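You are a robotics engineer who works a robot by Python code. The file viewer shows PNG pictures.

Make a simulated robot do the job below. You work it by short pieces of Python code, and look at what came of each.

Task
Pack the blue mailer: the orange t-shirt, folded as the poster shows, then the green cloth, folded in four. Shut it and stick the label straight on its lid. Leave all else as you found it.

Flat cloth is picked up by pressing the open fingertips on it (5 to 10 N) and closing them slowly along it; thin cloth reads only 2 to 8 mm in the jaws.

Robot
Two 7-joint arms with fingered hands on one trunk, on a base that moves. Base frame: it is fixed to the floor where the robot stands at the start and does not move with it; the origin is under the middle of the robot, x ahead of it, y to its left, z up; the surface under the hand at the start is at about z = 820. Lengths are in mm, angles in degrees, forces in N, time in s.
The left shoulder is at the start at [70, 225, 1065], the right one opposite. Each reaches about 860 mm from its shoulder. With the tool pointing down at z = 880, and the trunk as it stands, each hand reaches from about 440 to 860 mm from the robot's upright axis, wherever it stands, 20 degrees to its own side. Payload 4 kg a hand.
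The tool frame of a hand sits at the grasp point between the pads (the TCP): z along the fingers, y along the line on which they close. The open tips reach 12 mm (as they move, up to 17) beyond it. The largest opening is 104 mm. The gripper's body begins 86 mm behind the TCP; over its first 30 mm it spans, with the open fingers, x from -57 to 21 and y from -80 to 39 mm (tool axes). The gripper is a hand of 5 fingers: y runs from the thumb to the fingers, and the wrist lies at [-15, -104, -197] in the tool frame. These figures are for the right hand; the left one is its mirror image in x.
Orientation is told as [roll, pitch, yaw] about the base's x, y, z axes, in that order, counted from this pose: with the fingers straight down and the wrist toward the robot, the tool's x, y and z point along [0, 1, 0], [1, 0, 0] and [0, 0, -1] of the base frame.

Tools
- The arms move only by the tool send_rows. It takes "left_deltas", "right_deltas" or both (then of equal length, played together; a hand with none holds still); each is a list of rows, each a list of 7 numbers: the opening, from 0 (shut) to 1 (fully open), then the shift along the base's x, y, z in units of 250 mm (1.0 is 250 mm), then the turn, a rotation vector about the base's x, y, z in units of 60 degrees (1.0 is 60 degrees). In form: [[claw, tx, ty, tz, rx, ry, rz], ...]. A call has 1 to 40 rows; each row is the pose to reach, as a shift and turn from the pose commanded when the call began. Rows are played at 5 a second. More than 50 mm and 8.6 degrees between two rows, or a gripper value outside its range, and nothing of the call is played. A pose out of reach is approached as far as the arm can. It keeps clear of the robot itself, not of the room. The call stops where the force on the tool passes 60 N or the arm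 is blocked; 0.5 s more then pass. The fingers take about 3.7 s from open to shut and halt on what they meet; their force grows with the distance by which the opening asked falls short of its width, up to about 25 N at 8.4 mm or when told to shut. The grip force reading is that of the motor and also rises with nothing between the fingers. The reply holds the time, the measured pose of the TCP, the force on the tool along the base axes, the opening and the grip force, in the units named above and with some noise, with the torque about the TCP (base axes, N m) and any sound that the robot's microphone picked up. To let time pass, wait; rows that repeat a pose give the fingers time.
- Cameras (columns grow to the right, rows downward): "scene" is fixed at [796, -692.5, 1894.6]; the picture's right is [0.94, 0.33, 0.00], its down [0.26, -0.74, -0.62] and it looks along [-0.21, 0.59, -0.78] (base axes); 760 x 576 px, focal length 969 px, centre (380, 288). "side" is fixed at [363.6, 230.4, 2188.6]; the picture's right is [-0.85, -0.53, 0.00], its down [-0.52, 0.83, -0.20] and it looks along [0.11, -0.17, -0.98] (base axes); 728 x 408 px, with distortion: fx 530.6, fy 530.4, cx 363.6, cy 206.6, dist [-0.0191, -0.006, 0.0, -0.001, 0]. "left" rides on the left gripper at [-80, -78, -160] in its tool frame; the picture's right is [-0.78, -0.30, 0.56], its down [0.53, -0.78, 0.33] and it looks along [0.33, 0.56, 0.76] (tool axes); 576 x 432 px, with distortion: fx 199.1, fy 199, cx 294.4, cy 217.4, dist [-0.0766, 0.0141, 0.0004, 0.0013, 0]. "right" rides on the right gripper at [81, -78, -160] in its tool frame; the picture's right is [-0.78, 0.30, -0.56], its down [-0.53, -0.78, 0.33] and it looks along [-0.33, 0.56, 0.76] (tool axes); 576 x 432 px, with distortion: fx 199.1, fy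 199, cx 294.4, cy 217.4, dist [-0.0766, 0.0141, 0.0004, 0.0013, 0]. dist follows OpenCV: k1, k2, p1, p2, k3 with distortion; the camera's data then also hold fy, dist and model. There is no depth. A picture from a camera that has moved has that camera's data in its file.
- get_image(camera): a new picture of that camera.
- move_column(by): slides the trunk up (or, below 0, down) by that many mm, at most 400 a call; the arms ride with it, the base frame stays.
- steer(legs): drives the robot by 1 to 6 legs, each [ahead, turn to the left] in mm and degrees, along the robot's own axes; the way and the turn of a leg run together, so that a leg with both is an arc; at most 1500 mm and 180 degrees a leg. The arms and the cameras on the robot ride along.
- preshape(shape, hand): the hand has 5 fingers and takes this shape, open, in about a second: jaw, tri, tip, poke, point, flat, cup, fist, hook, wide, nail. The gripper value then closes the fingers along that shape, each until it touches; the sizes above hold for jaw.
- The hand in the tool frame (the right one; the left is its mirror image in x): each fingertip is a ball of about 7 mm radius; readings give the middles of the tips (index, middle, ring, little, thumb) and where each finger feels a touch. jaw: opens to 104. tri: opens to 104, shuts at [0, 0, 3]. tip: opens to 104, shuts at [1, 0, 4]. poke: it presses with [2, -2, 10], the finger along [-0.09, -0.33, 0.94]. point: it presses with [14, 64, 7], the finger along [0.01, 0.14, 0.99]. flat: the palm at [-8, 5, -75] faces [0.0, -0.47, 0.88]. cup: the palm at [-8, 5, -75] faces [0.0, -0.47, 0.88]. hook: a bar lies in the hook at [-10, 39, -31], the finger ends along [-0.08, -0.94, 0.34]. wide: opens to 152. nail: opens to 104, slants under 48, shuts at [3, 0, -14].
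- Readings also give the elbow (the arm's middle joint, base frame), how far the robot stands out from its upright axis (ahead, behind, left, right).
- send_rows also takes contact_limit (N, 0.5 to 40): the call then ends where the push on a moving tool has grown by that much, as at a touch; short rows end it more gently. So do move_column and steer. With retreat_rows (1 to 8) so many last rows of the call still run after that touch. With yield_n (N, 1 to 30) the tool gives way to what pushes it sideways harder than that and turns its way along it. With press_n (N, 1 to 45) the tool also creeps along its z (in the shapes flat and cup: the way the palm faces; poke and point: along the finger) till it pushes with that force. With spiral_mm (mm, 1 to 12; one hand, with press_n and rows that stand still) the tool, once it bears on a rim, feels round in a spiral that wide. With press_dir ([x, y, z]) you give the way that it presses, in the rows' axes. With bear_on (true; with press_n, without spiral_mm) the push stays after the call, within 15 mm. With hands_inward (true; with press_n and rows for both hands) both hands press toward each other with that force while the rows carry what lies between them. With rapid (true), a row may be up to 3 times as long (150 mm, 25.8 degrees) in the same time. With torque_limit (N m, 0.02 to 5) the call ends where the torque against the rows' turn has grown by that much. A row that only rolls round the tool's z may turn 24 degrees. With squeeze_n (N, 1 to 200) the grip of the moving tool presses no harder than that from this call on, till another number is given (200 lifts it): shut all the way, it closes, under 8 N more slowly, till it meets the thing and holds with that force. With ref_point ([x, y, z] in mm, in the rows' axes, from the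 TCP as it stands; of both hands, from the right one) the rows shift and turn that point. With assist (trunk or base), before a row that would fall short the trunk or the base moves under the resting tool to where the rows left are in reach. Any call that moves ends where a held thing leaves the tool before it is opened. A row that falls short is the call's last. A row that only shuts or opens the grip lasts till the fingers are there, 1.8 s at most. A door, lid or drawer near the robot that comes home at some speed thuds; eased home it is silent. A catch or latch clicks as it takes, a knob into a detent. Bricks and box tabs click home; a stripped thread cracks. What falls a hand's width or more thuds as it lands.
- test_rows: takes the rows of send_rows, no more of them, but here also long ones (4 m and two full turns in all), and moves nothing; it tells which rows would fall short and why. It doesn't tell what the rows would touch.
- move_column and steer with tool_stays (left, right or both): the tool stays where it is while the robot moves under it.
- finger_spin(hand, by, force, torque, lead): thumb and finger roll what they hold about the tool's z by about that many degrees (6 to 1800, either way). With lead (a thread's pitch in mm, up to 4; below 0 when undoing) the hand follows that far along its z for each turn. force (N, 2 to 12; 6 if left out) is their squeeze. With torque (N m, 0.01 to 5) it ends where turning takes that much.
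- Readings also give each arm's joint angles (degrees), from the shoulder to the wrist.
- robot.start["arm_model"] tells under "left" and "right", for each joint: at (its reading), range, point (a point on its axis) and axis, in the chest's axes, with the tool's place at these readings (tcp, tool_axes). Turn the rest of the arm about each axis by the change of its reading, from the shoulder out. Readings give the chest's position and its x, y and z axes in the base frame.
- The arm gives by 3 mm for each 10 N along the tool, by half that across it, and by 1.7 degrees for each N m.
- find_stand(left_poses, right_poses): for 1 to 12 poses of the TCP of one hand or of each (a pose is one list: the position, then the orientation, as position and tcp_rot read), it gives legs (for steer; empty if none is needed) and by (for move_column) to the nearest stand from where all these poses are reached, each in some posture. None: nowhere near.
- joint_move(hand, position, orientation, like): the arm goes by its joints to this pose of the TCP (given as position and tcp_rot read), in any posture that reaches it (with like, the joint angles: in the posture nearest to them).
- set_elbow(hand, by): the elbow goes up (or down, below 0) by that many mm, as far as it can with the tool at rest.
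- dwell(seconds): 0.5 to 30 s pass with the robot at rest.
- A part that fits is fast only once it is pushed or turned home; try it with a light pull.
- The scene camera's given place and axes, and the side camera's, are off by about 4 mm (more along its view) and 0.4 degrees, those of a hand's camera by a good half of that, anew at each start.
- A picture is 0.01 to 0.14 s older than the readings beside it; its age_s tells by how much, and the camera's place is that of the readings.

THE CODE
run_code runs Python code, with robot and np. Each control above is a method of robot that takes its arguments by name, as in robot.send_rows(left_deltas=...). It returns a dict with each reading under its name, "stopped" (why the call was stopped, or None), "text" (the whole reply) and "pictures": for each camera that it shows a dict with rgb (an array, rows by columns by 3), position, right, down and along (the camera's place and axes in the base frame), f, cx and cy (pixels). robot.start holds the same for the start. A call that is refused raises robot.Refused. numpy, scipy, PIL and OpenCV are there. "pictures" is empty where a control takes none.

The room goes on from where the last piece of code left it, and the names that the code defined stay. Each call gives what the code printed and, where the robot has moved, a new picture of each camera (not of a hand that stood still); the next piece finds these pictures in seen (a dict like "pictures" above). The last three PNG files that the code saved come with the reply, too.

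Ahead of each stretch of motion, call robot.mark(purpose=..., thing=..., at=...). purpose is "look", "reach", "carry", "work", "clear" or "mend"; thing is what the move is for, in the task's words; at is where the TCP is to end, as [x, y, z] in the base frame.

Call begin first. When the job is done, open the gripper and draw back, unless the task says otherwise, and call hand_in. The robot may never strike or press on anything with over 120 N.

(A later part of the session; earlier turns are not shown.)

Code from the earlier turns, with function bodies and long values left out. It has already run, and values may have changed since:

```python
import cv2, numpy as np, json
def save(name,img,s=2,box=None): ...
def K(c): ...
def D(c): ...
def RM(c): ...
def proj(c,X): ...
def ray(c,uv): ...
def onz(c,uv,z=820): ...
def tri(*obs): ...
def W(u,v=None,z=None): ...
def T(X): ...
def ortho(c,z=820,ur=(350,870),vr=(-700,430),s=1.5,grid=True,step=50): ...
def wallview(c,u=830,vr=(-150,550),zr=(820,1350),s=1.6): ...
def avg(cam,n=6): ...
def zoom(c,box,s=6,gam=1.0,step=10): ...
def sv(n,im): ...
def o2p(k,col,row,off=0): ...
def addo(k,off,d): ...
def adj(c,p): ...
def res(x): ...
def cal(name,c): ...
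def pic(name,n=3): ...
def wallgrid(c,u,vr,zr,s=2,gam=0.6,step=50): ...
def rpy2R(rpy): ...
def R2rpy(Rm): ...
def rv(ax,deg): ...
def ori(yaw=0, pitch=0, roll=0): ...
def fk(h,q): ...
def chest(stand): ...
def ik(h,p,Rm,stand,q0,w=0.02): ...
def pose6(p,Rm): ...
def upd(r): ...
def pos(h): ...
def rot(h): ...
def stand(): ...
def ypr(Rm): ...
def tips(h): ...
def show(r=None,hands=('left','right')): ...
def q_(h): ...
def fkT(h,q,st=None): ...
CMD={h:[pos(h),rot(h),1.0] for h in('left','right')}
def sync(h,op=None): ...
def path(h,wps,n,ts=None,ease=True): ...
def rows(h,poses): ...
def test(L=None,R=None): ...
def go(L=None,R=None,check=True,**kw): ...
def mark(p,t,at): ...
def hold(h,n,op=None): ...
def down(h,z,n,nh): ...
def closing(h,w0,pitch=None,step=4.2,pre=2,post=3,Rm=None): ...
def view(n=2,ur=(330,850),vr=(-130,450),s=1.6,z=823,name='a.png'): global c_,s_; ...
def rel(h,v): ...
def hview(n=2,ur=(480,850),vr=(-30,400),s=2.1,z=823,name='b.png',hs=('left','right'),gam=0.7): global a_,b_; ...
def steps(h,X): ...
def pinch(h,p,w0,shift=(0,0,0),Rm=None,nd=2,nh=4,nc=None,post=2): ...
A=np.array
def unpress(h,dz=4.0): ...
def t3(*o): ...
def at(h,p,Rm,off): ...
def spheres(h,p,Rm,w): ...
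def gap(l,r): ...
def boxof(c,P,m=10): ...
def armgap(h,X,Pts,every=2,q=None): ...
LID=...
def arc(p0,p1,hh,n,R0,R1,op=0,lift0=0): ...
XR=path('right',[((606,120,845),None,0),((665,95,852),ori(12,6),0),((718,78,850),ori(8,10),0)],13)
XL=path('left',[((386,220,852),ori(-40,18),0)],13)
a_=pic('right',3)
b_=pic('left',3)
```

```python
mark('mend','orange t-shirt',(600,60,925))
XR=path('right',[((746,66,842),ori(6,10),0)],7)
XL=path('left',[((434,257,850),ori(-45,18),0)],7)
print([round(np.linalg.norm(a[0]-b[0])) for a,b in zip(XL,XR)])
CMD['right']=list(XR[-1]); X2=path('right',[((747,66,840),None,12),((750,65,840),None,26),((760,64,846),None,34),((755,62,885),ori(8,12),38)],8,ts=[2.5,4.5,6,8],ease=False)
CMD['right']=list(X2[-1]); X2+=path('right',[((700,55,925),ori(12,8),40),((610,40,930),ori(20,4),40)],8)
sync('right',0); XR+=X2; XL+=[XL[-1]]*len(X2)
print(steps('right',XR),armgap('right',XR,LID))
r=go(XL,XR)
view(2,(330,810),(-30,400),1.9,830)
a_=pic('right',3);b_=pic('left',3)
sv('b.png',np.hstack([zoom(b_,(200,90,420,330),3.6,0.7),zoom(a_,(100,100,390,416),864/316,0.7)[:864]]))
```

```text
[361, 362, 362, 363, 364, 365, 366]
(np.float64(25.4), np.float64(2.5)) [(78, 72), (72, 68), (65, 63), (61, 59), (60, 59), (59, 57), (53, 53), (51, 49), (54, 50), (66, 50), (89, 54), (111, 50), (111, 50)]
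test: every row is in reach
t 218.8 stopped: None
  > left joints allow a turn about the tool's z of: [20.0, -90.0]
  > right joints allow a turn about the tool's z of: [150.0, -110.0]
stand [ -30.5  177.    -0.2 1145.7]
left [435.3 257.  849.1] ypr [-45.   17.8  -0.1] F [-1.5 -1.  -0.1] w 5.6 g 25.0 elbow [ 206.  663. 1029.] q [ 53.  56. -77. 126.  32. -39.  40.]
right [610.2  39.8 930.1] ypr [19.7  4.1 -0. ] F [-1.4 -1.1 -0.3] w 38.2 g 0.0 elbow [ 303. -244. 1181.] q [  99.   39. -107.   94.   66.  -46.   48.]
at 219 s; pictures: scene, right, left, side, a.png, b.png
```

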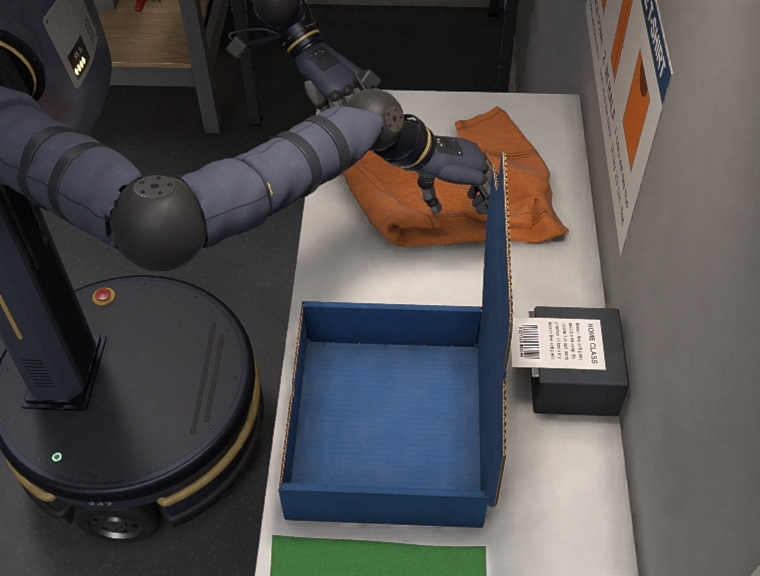

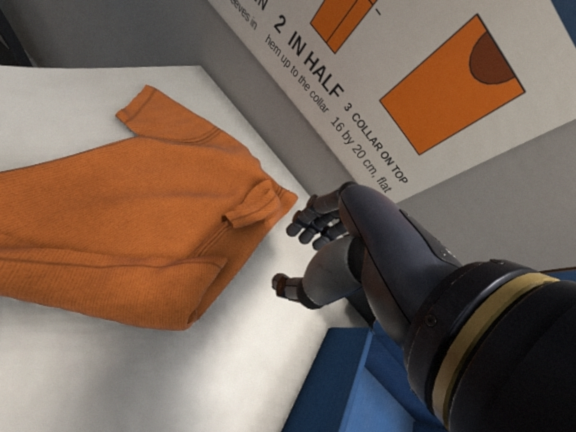

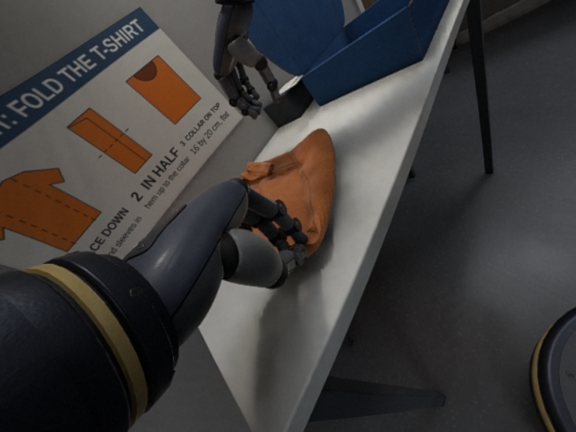

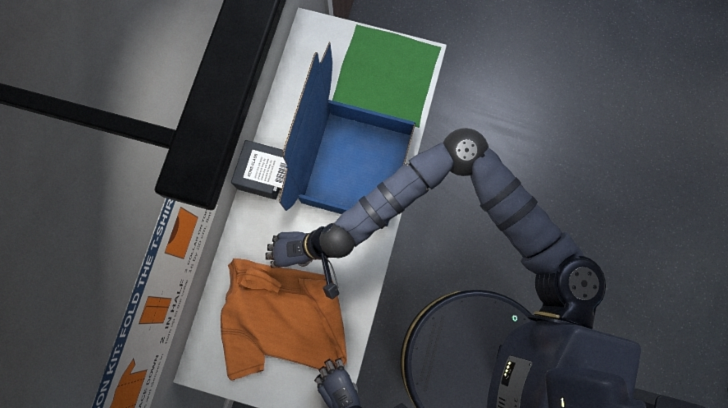

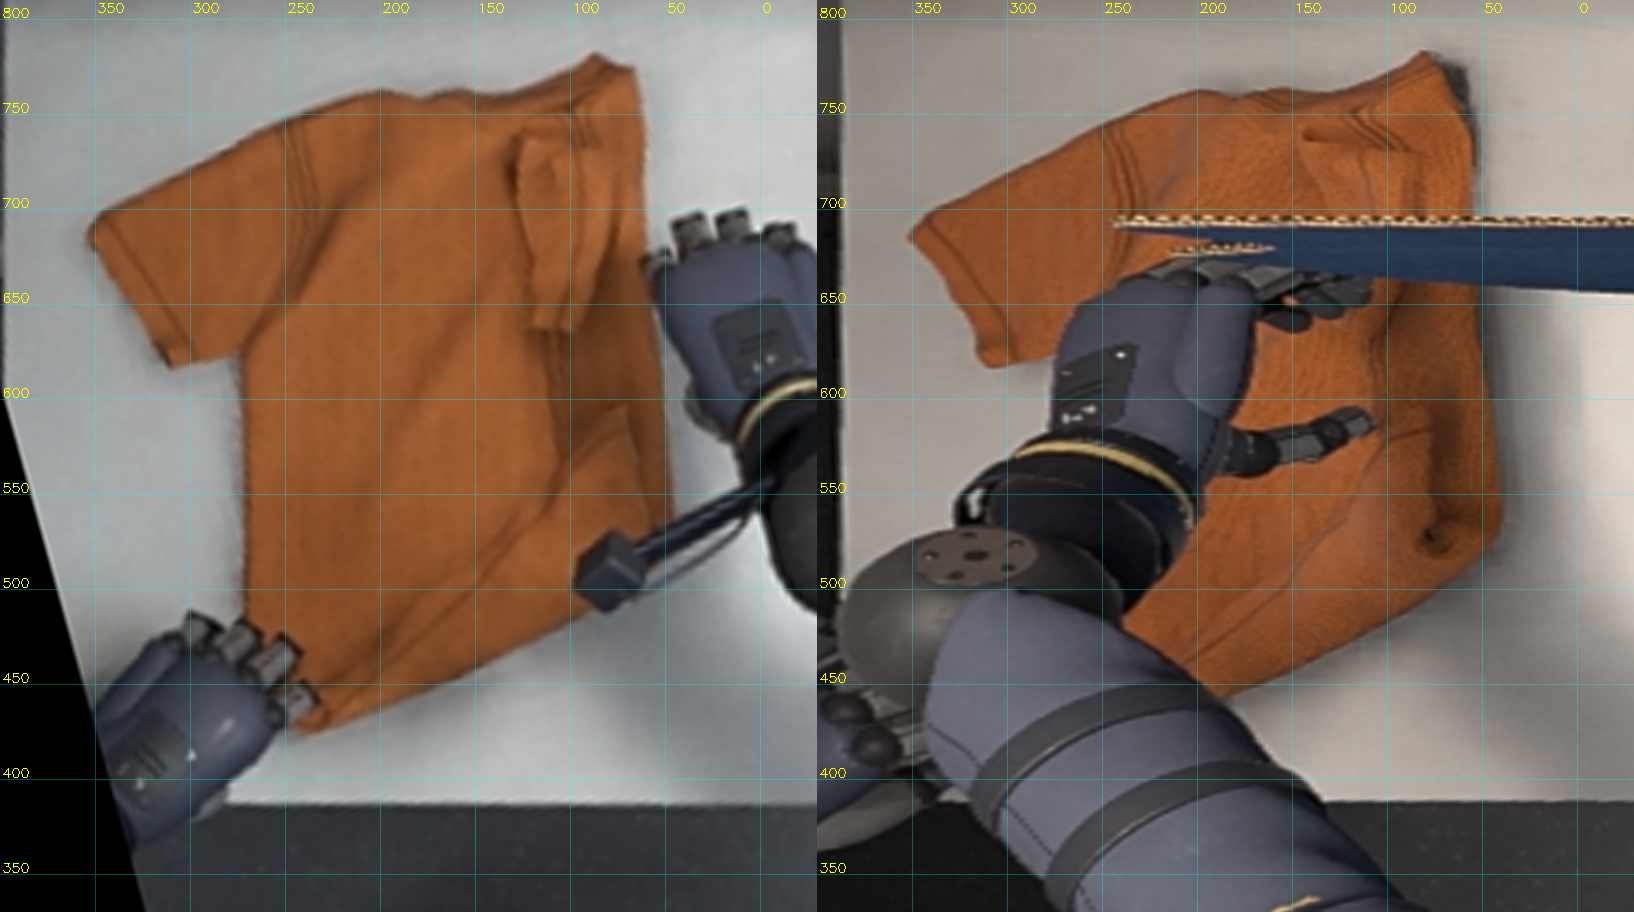

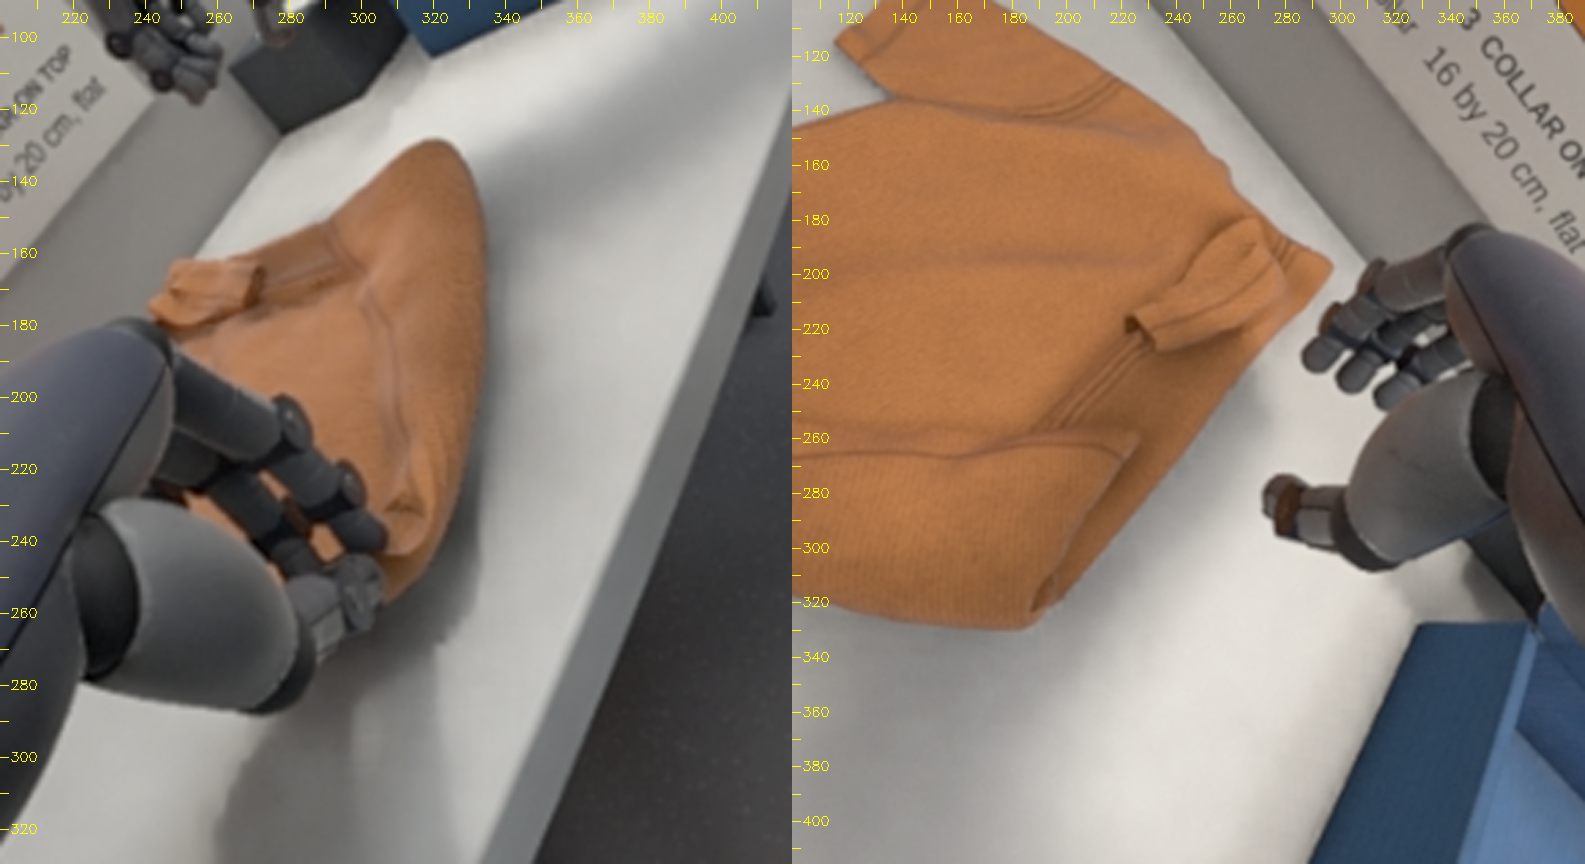

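```python
s_=pic('side',4);c_=pic('scene',4);a_=pic('right',4);b_=pic('left',4)
sv('a.png',zoom(c_,(370,185,470,255),12,0.7))
sv('b.png',zoom(a_,(130,235,250,340),9,0.7))
sv('c.png',zoom(b_,(235,120,345,220),9,0.7))
t3((a_,(226,258)),(b_,(292,151)))
print(proj(c_,W(A([[595,70,840.],[520,45,840]]))),proj(s_,W(A([[595,70,840.]]))))
```

```text
[594.8  72.6 841.3] [2.7, 2.7]
[[440.4 227.1]
 [388.5 238.4]] [[298.9 277.6]]
at 219 s; pictures: a.png, b.png, c.png
```

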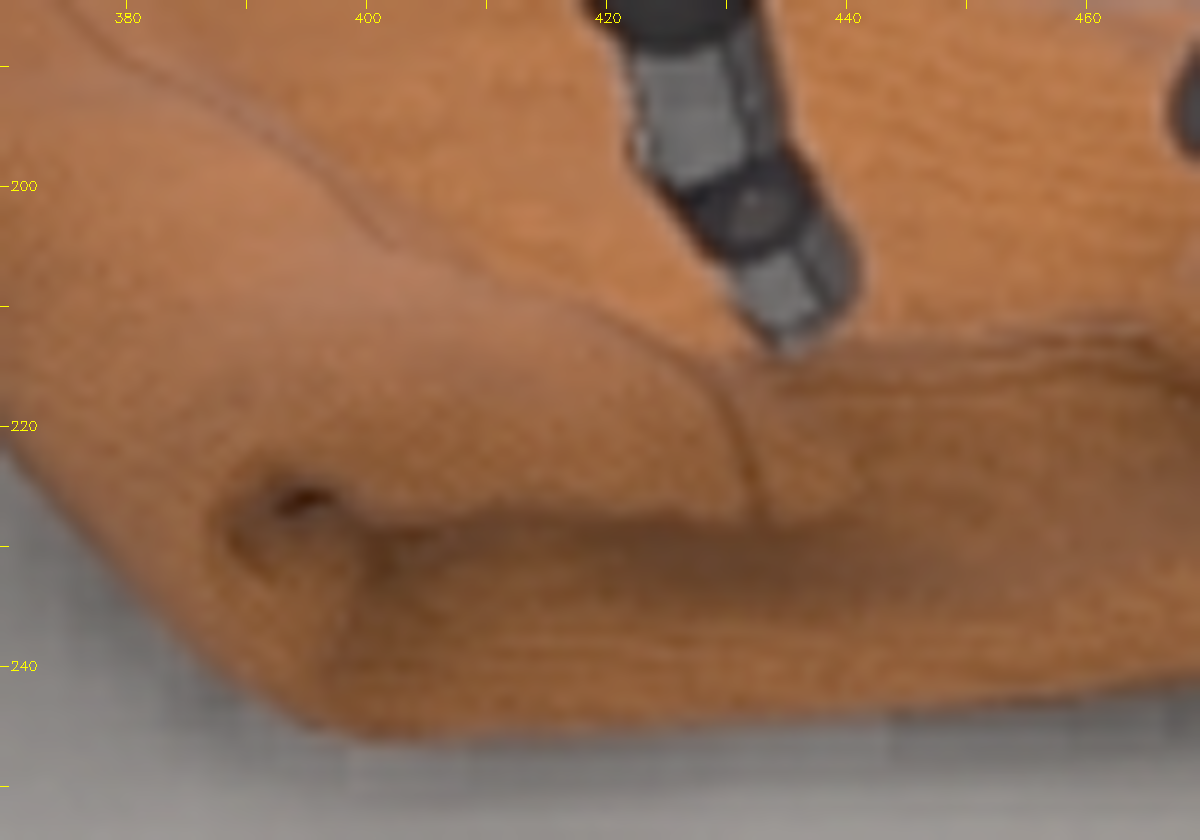

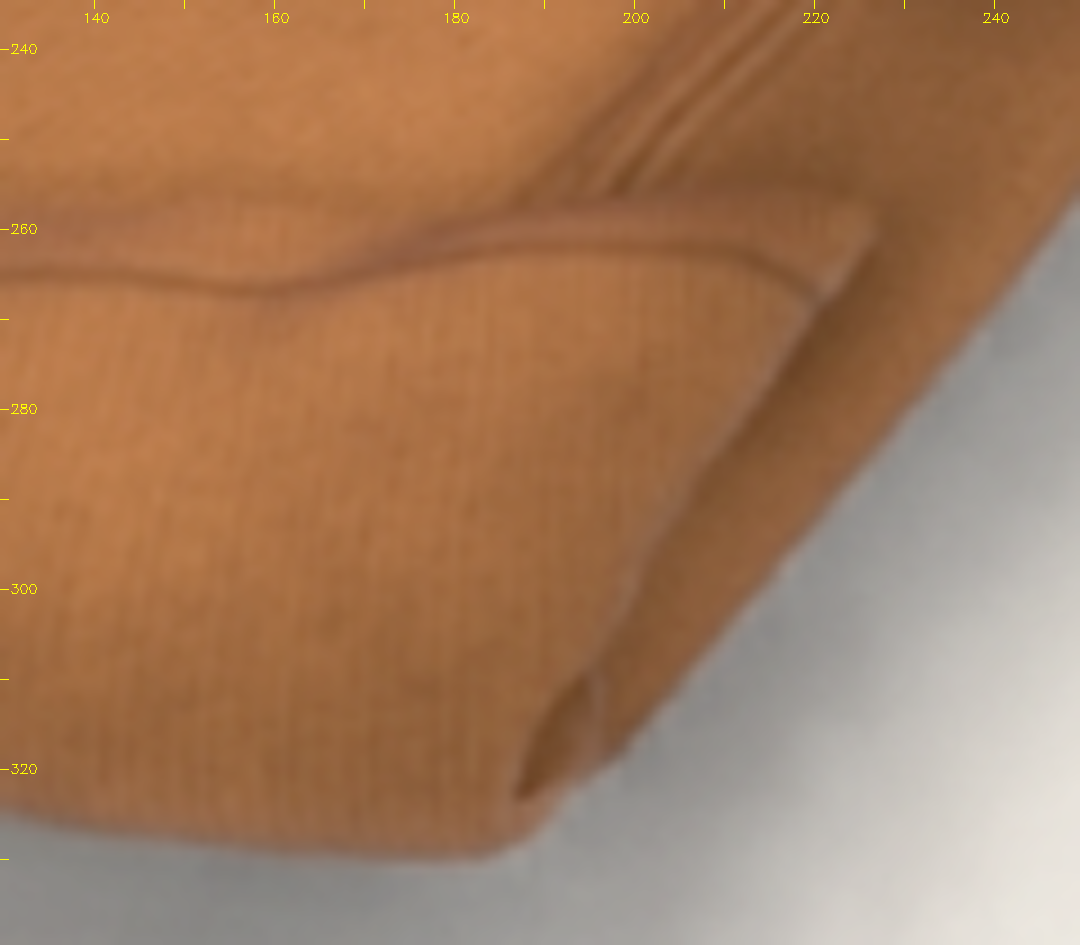

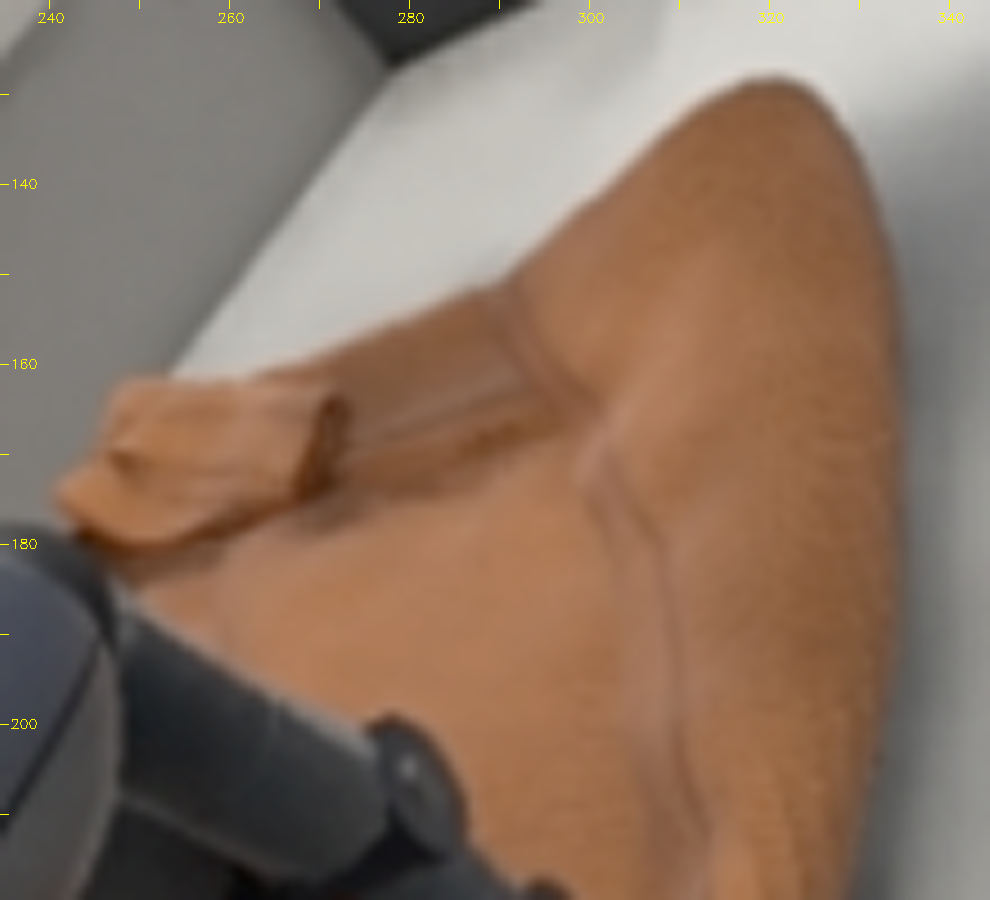

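```python
mark('mend','orange t-shirt',(584,81,842))
XR=path('right',[((588,76,885),ori(6,1),40),((584,81,842),ori(2,0),40)],8)
XR+=[(XR[-1][0],XR[-1][1],40*(1-i/8)/104) for i in range(1,9)]; XR+=[XR[-1]]*2
print(min(gap((CMD['left'][0],CMD['left'][1],6),(b[0],b[1],b[2]*104))[0] for b in XR))
r=go(R=XR)
a_=pic('right',2);c_=pic('scene',2);b_=pic('left',2)
sv('b.png',np.hstack([zoom(a_,(190,170,370,330),4.4,0.7),zoom(b_,(235,110,345,198),8,0.7)]))
```

```text
95.9
test: every row is in reach
t 224.0 stopped: None
  > left_mean force: [-1.38, -1.12, 0.05]
  > right_mean force: [-2.61, -1.36, -0.13]
  > right joints allow a turn about the tool's z of: [120.0, -40.0]
stand [ -30.5  176.9   -0.2 1146.2]
right [585.   80.8 841.7] ypr [2.1 0.1 0. ] F [-2.9 -0.6  0. ] w 6.2 g 25.3 elbow [ 336. -194. 1140.] q [  90.   29. -109.   94.   50.  -58.   79.]
at 224 s; pictures: scene, right, side, b.png
```

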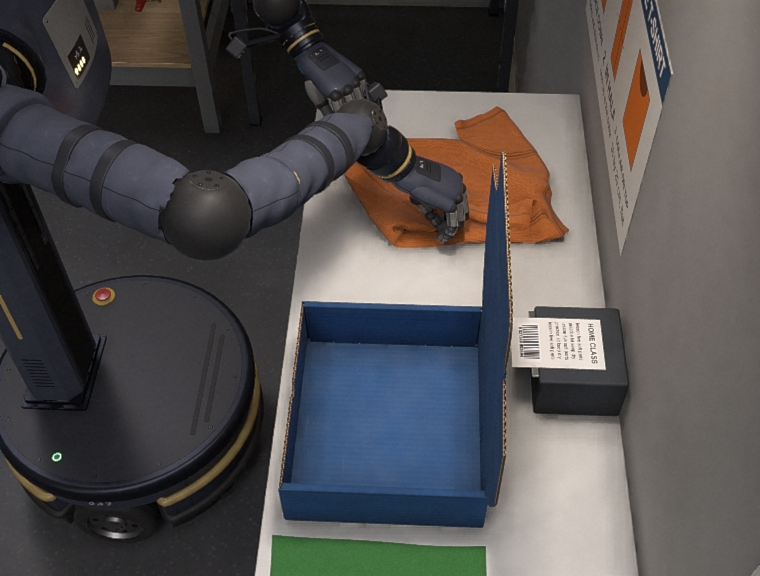

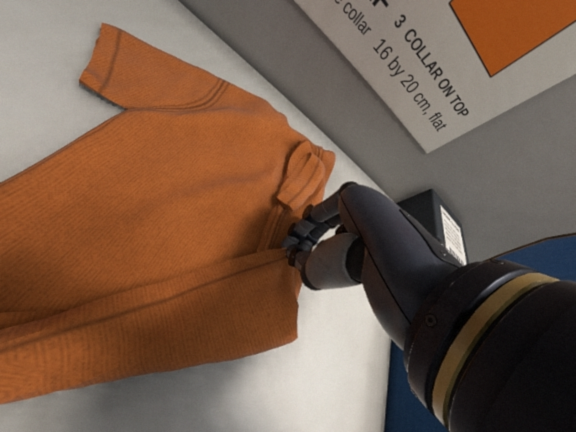

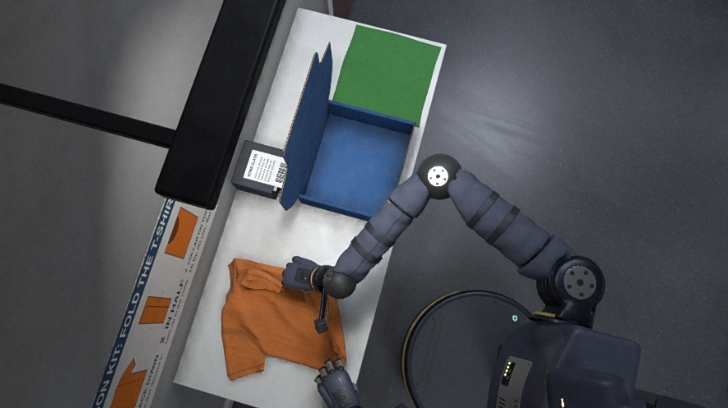

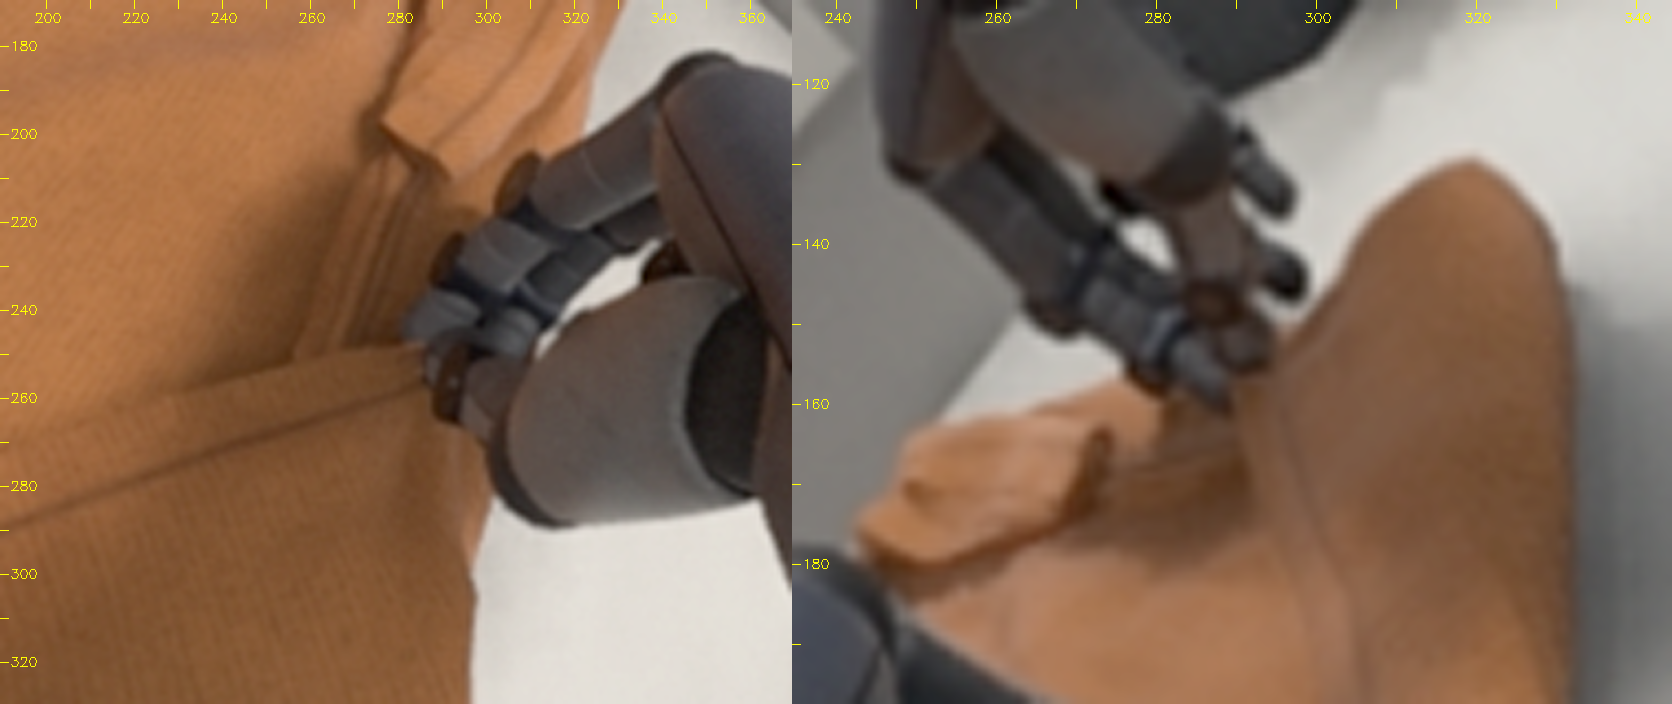

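```python
mark('mend','orange t-shirt',(412,54,846))
XR=arc(CMD['right'][0],(412,54,846),68,15,CMD['right'][1],ori(12,22))
XL=path('left',[((420,252,848),ori(-40,22),0)],15)
print([round(np.linalg.norm(a[0]-b[0])) for a,b in zip(XL,XR)],min(gap((a[0],a[1],6),(b[0],b[1],9))[0] for a,b in zip(XL,XR)))
r=go(XL,XR)
view(2,(330,810),(-30,400),1.9,830)
a_=pic('right',3);b_=pic('left',3)
sv('b.png',np.hstack([zoom(b_,(200,90,420,330),3.6,0.7),zoom(a_,(170,90,390,330),3.6,0.7)]))
```

```text
[231, 230, 228, 226, 221, 217, 212, 208, 204, 202, 200, 199, 199, 198, 198] 98.4
test: every row is in reach
t 227.6 stopped: None
  > left joints allow a turn about the tool's z of: [40.0, -100.0]
  > right joints allow a turn about the tool's z of: [50.0, -70.0]
stand [ -30.6  176.8   -0.2 1147.6]
left [421.  252.2 847.4] ypr [-40.4  21.9   0.1] F [-0.4  0.5  0. ] w 5.6 g 25.1 elbow [ 186.  662. 1006.] q [ 44.  56. -73. 130.  16. -42.  50.]
right [411.9  54.1 845.6] ypr [12.3 21.8 -0.3] F [-1.6  2.7 -1.3] w 6.0 g 25.5 elbow [ 262. -287. 1099.] q [  80.   49. -120.  138.   -5.  -76.  103.]
at 228 s; pictures: scene, right, left, side, a.png, b.png
```

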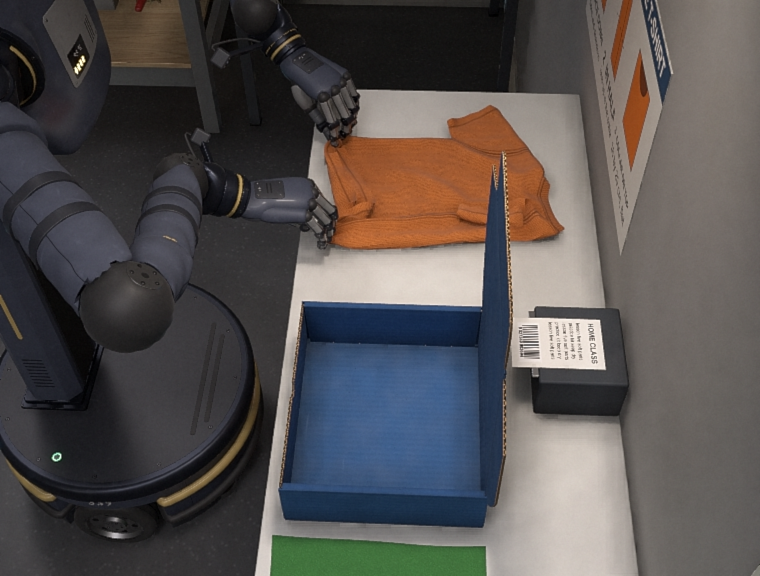

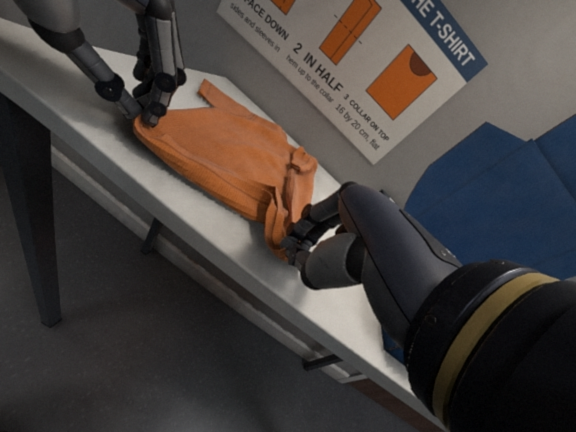

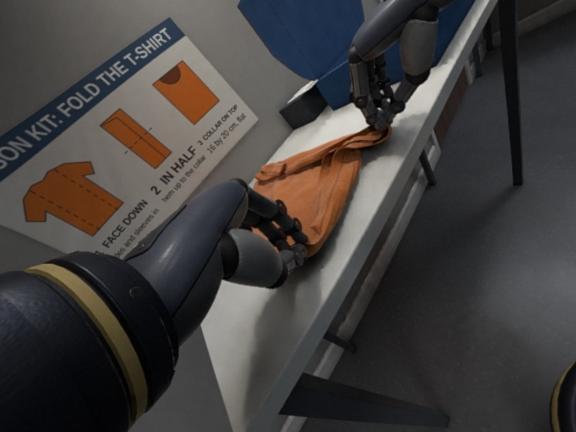

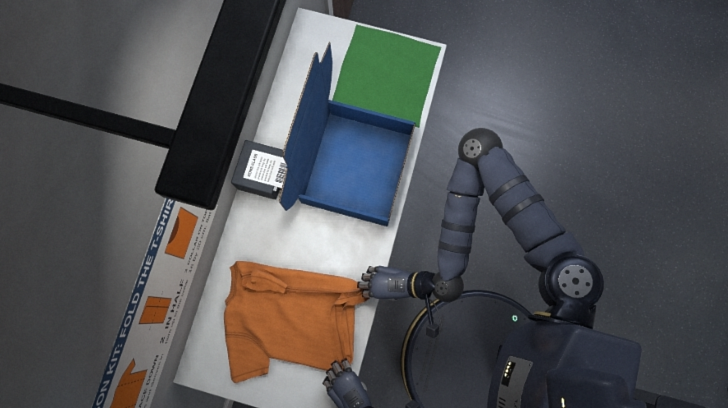

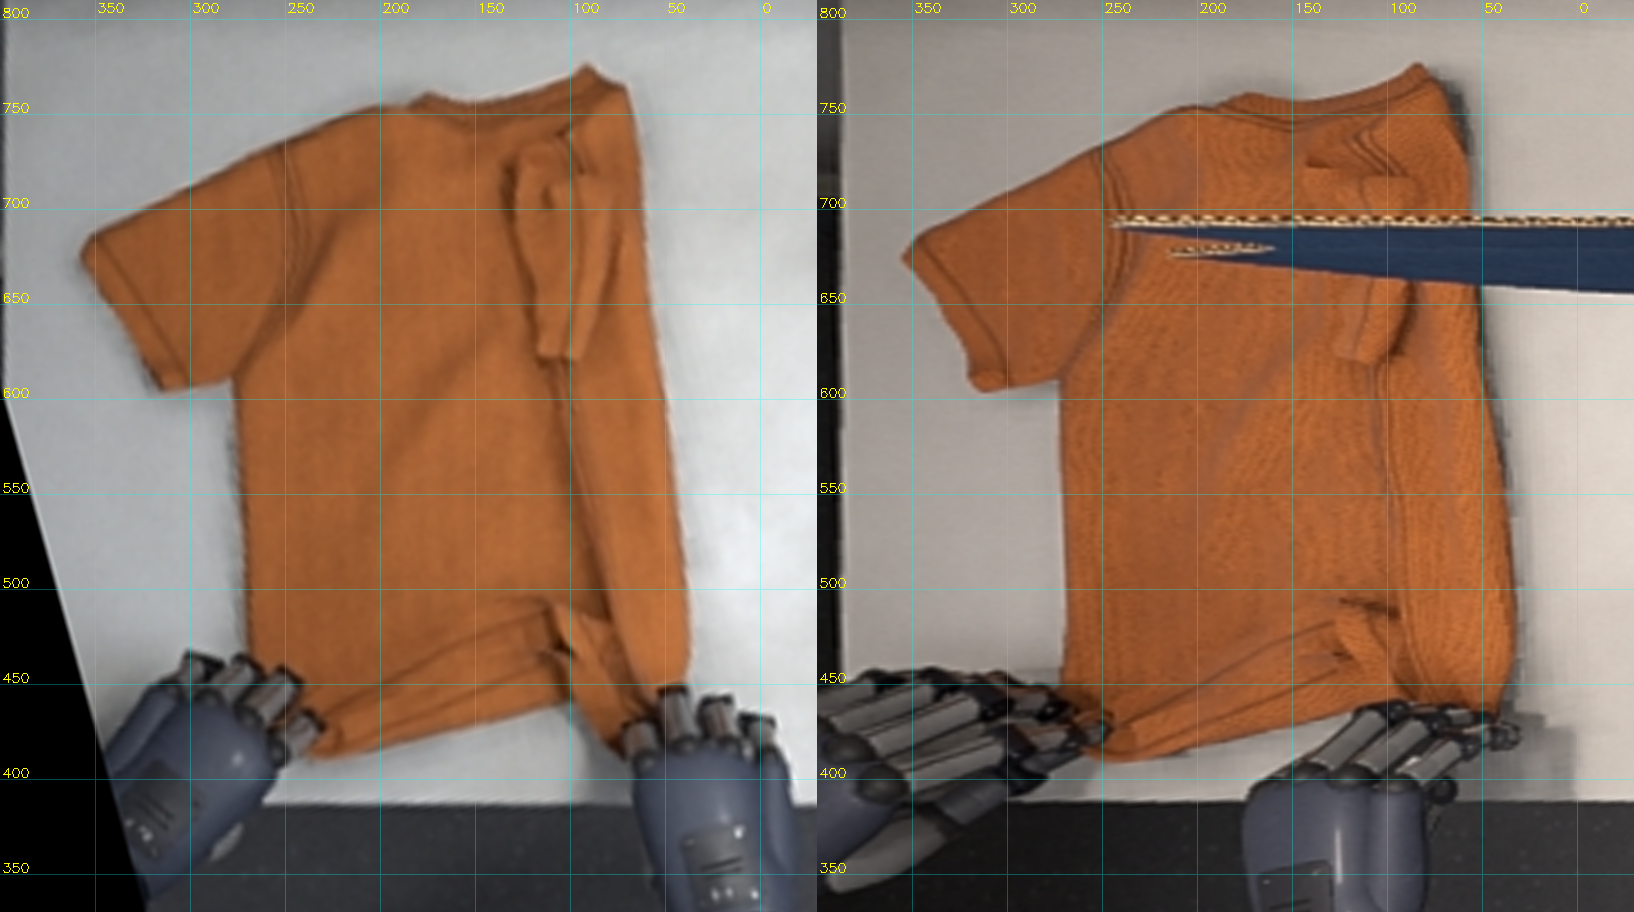

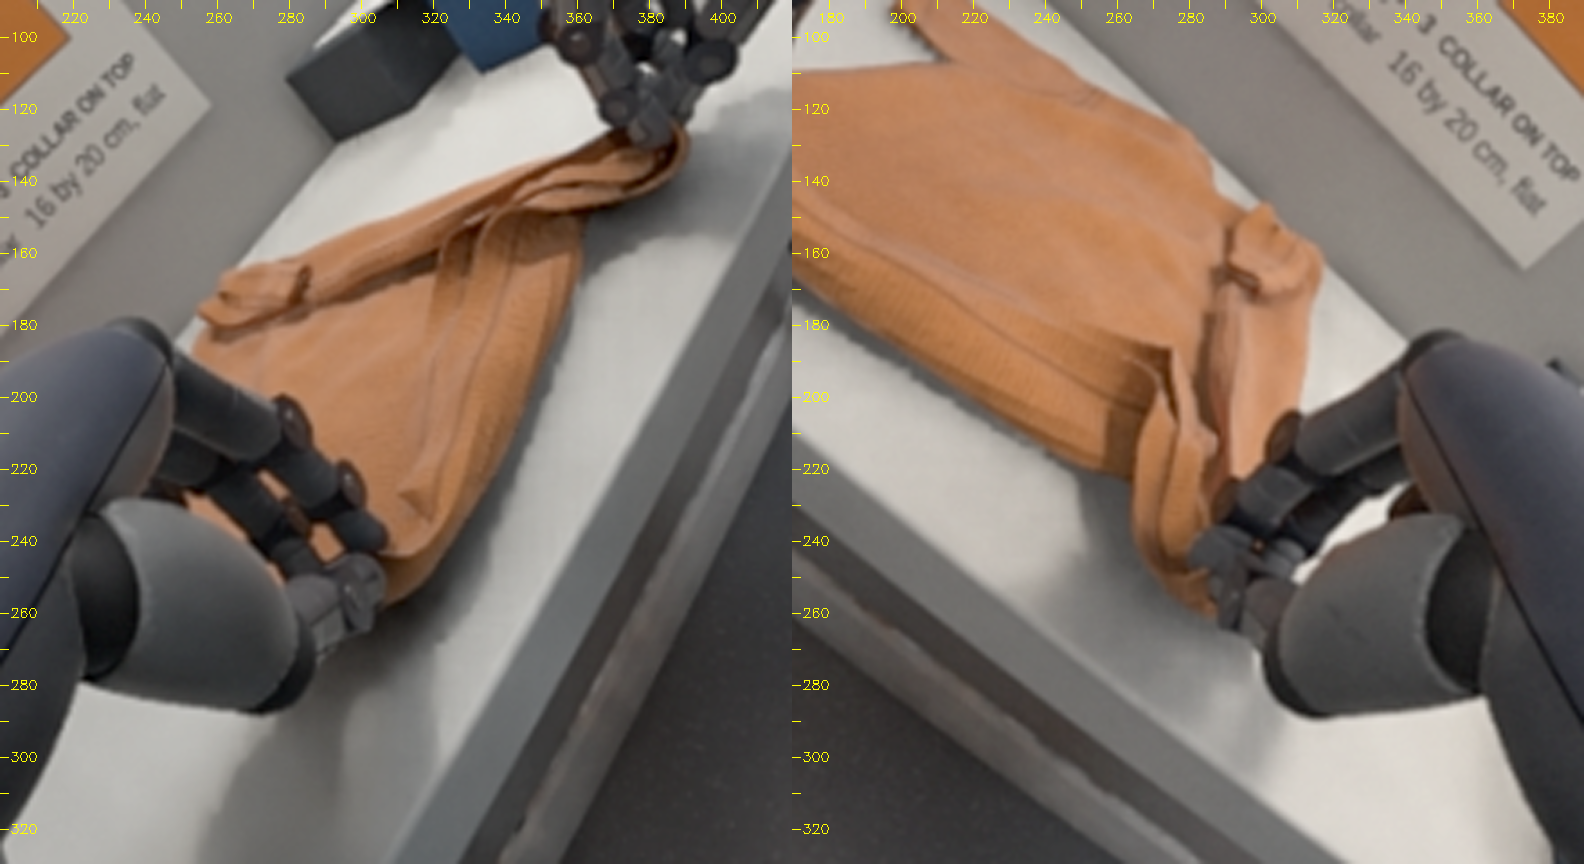

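```python
mark('mend','orange t-shirt',(398,-8,850))
XR=path('right',[((408,25,875),ori(25,22),0),((400,-6,872),ori(36,24),0),((392,-8,846),ori(38,28),0)],13)
XL=path('left',[((415,255,868),ori(-40,22),0),((406,256,870),ori(-40,24),0),((396,255,846),ori(-40,28),0)],13,ts=[45,78,106])
print([round(np.linalg.norm(a[0]-b[0])) for a,b in zip(XL,XR)])
r=go(XL,XR)
view(2,(330,810),(-60,400),1.8,830)
a_=pic('right',3);b_=pic('left',3)
sv('b.png',np.hstack([zoom(b_,(200,90,420,330),3.6,0.7),zoom(a_,(170,90,390,330),3.6,0.7)]))
```

```text
[201, 205, 211, 217, 224, 231, 241, 251, 259, 262, 263, 263, 263]
test: every row is in reach
t 230.8 stopped: None
  > left joints allow a turn about the tool's z of: [60.0, -110.0]
  > right joints allow a turn about the tool's z of: [120.0, -280.0]
stand [ -30.6  176.8   -0.2 1147.1]
left [396.8 254.7 845.1] ypr [-40.   27.8   0.1] F [ 0.5 -1.9  0.4] w 5.6 g 24.7 elbow [153. 673. 996.] q [ 34.  58. -70. 134.   0. -38.  58.]
right [392.7  -8.2 845.5] ypr [38.1 28.  -0.2] F [-1.6  0.3  0.2] w 5.9 g 24.6 elbow [ 116. -368. 1118.] q [  76.   79. -116.  133.  -30.  -22.   99.]
at 231 s; pictures: scene, right, left, side, a.png, b.png
```

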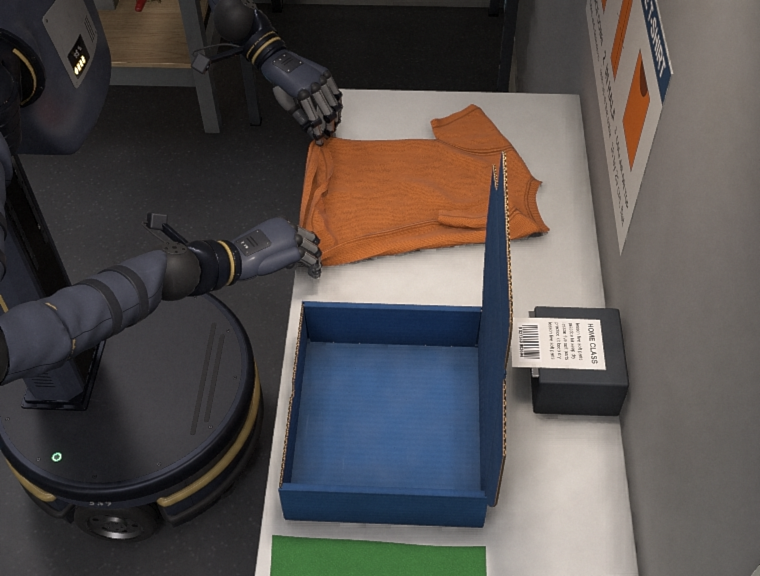

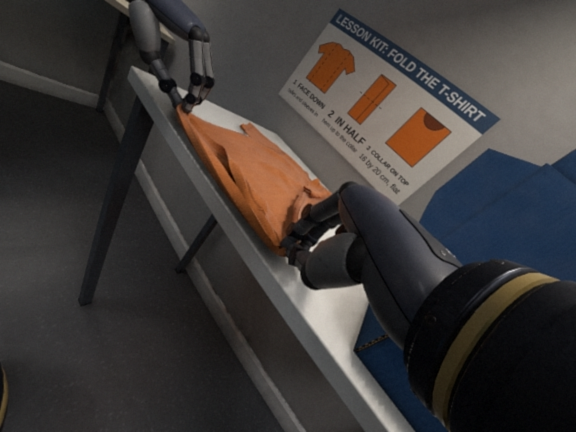

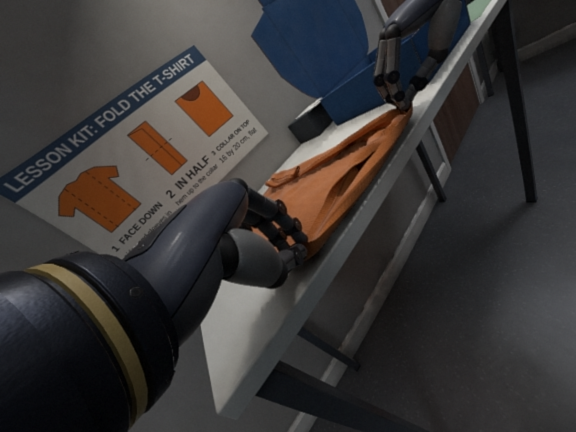

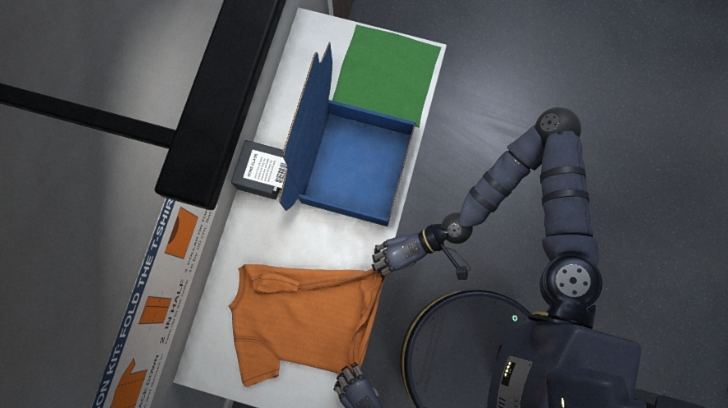

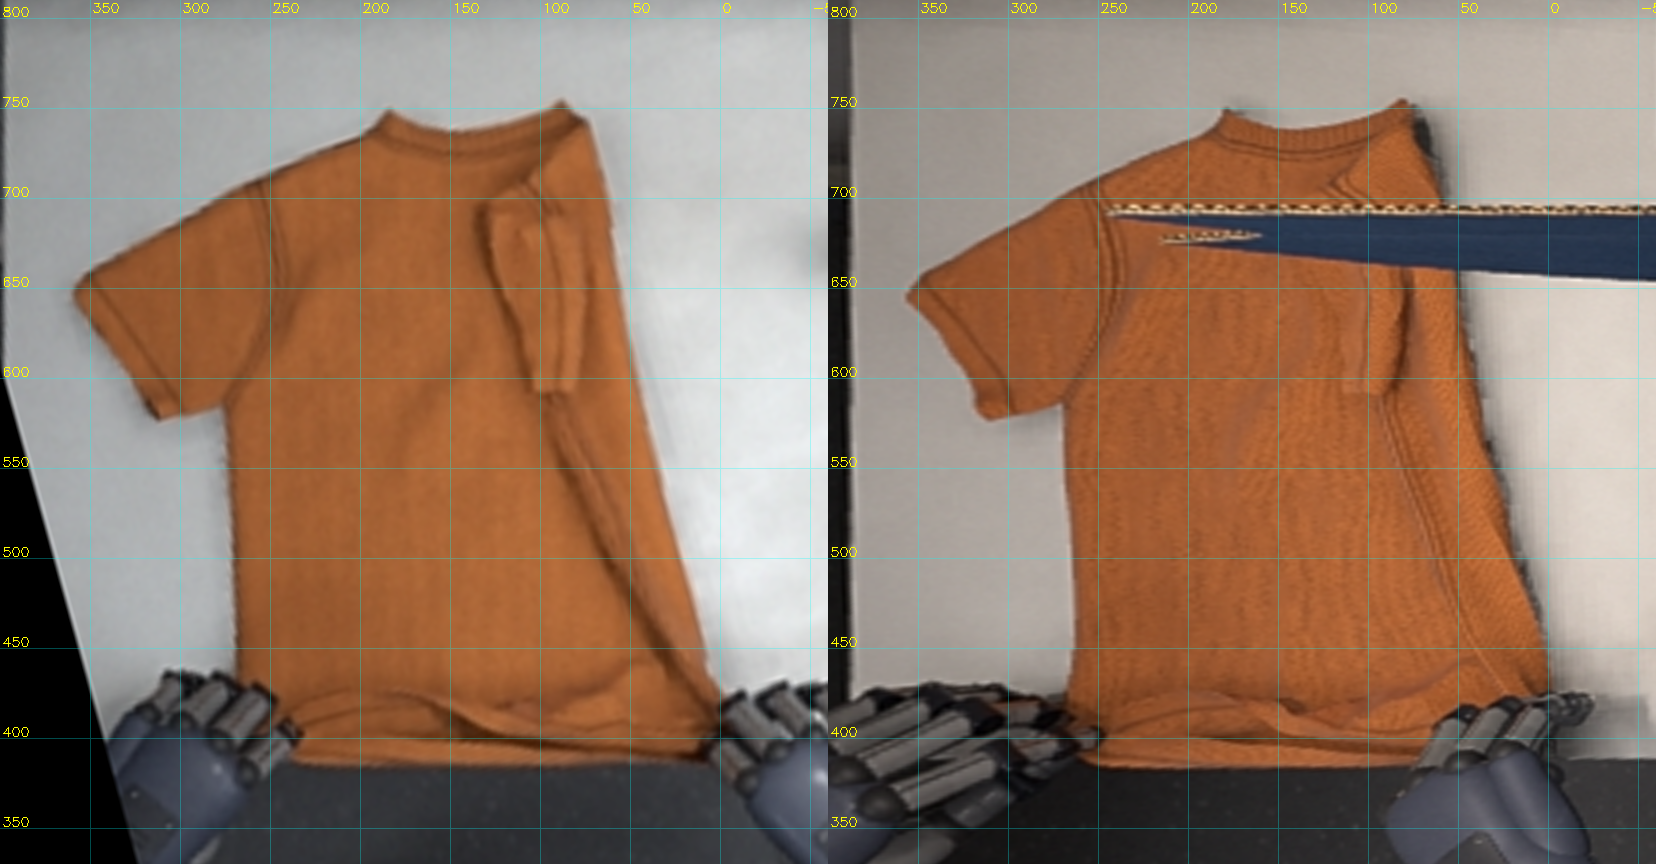

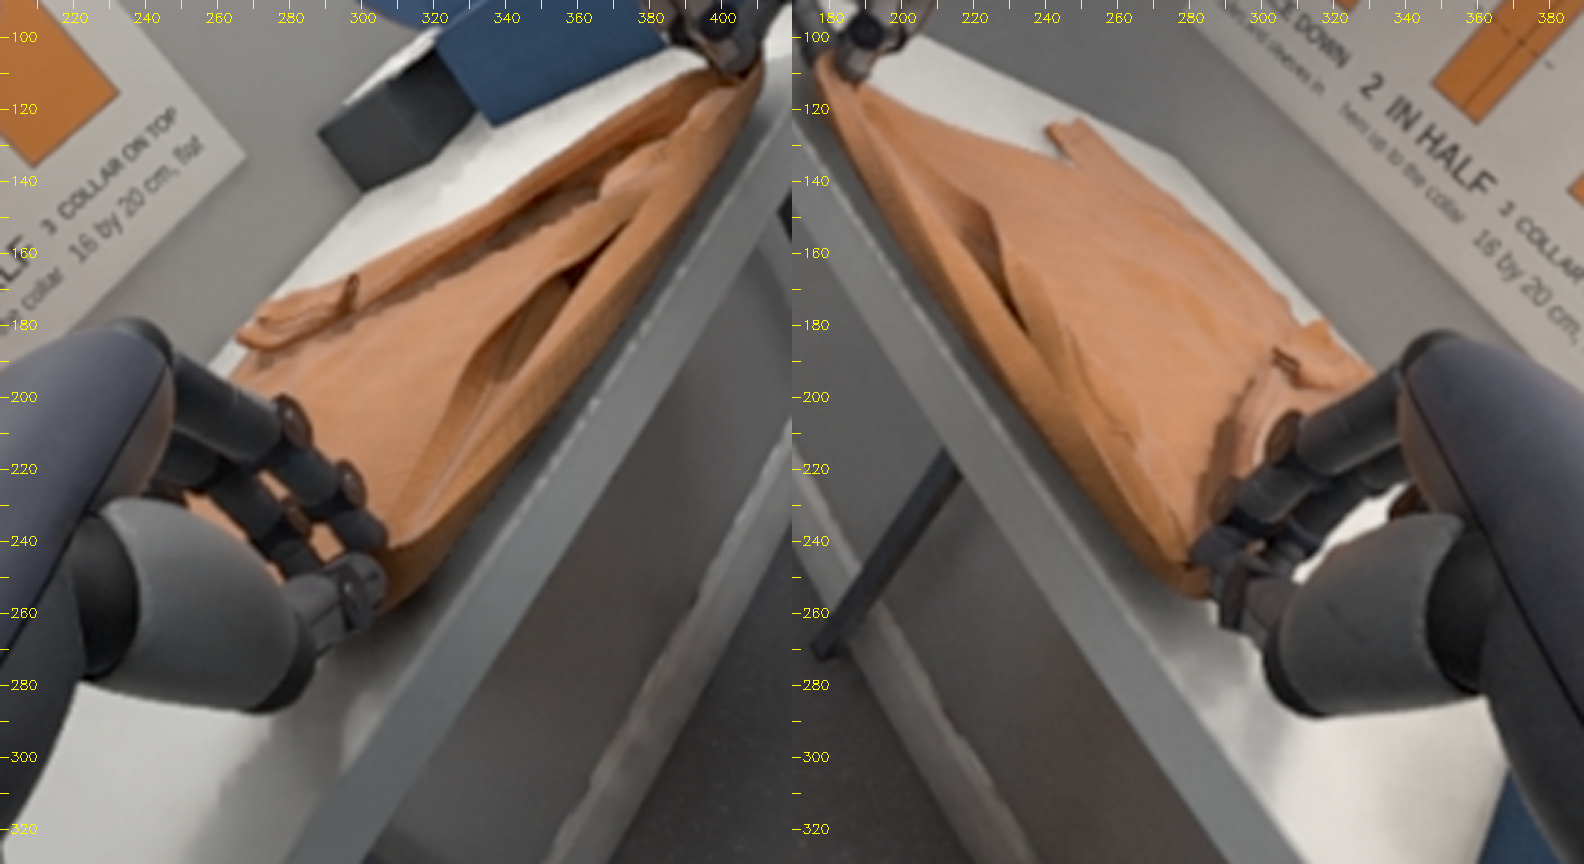

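```python
mark('mend','orange t-shirt',(365,-15,870))
XR=path('right',[((392,-9,842),ori(30,20),12),((389,-11,838),ori(22,12),24),((362,-15,830),ori(14,8),30),((338,-18,824),ori(12,6),32),((330,-22,850),ori(14,6),36),((372,-25,885),ori(30,4),38)],17,ts=[3,5.5,9,11.5,14,17],ease=False)
print(steps('right',XR))
r=go(R=XR)
view(2,(330,810),(-60,400),1.8,830)
a_=pic('right',3);b_=pic('left',3)
sv('b.png',np.hstack([zoom(b_,(200,90,420,330),3.6,0.7),zoom(a_,(150,70,370,310),3.6,0.7)]))
```

```text
(np.float64(24.5), np.float64(5.4))
test: right hand would fall short: row 11, 12, 13, 14, 15, 16 (row 11: joint 4 at its end (1 is at the shoulder); short by 12.0 mm and 1.0 degrees; another posture of the arm reaches the last pose; with assist the robot looks for a place from which the rows are in reach)
NOT SENT
at 231 s; pictures: scene, side, a.png, b.png
```

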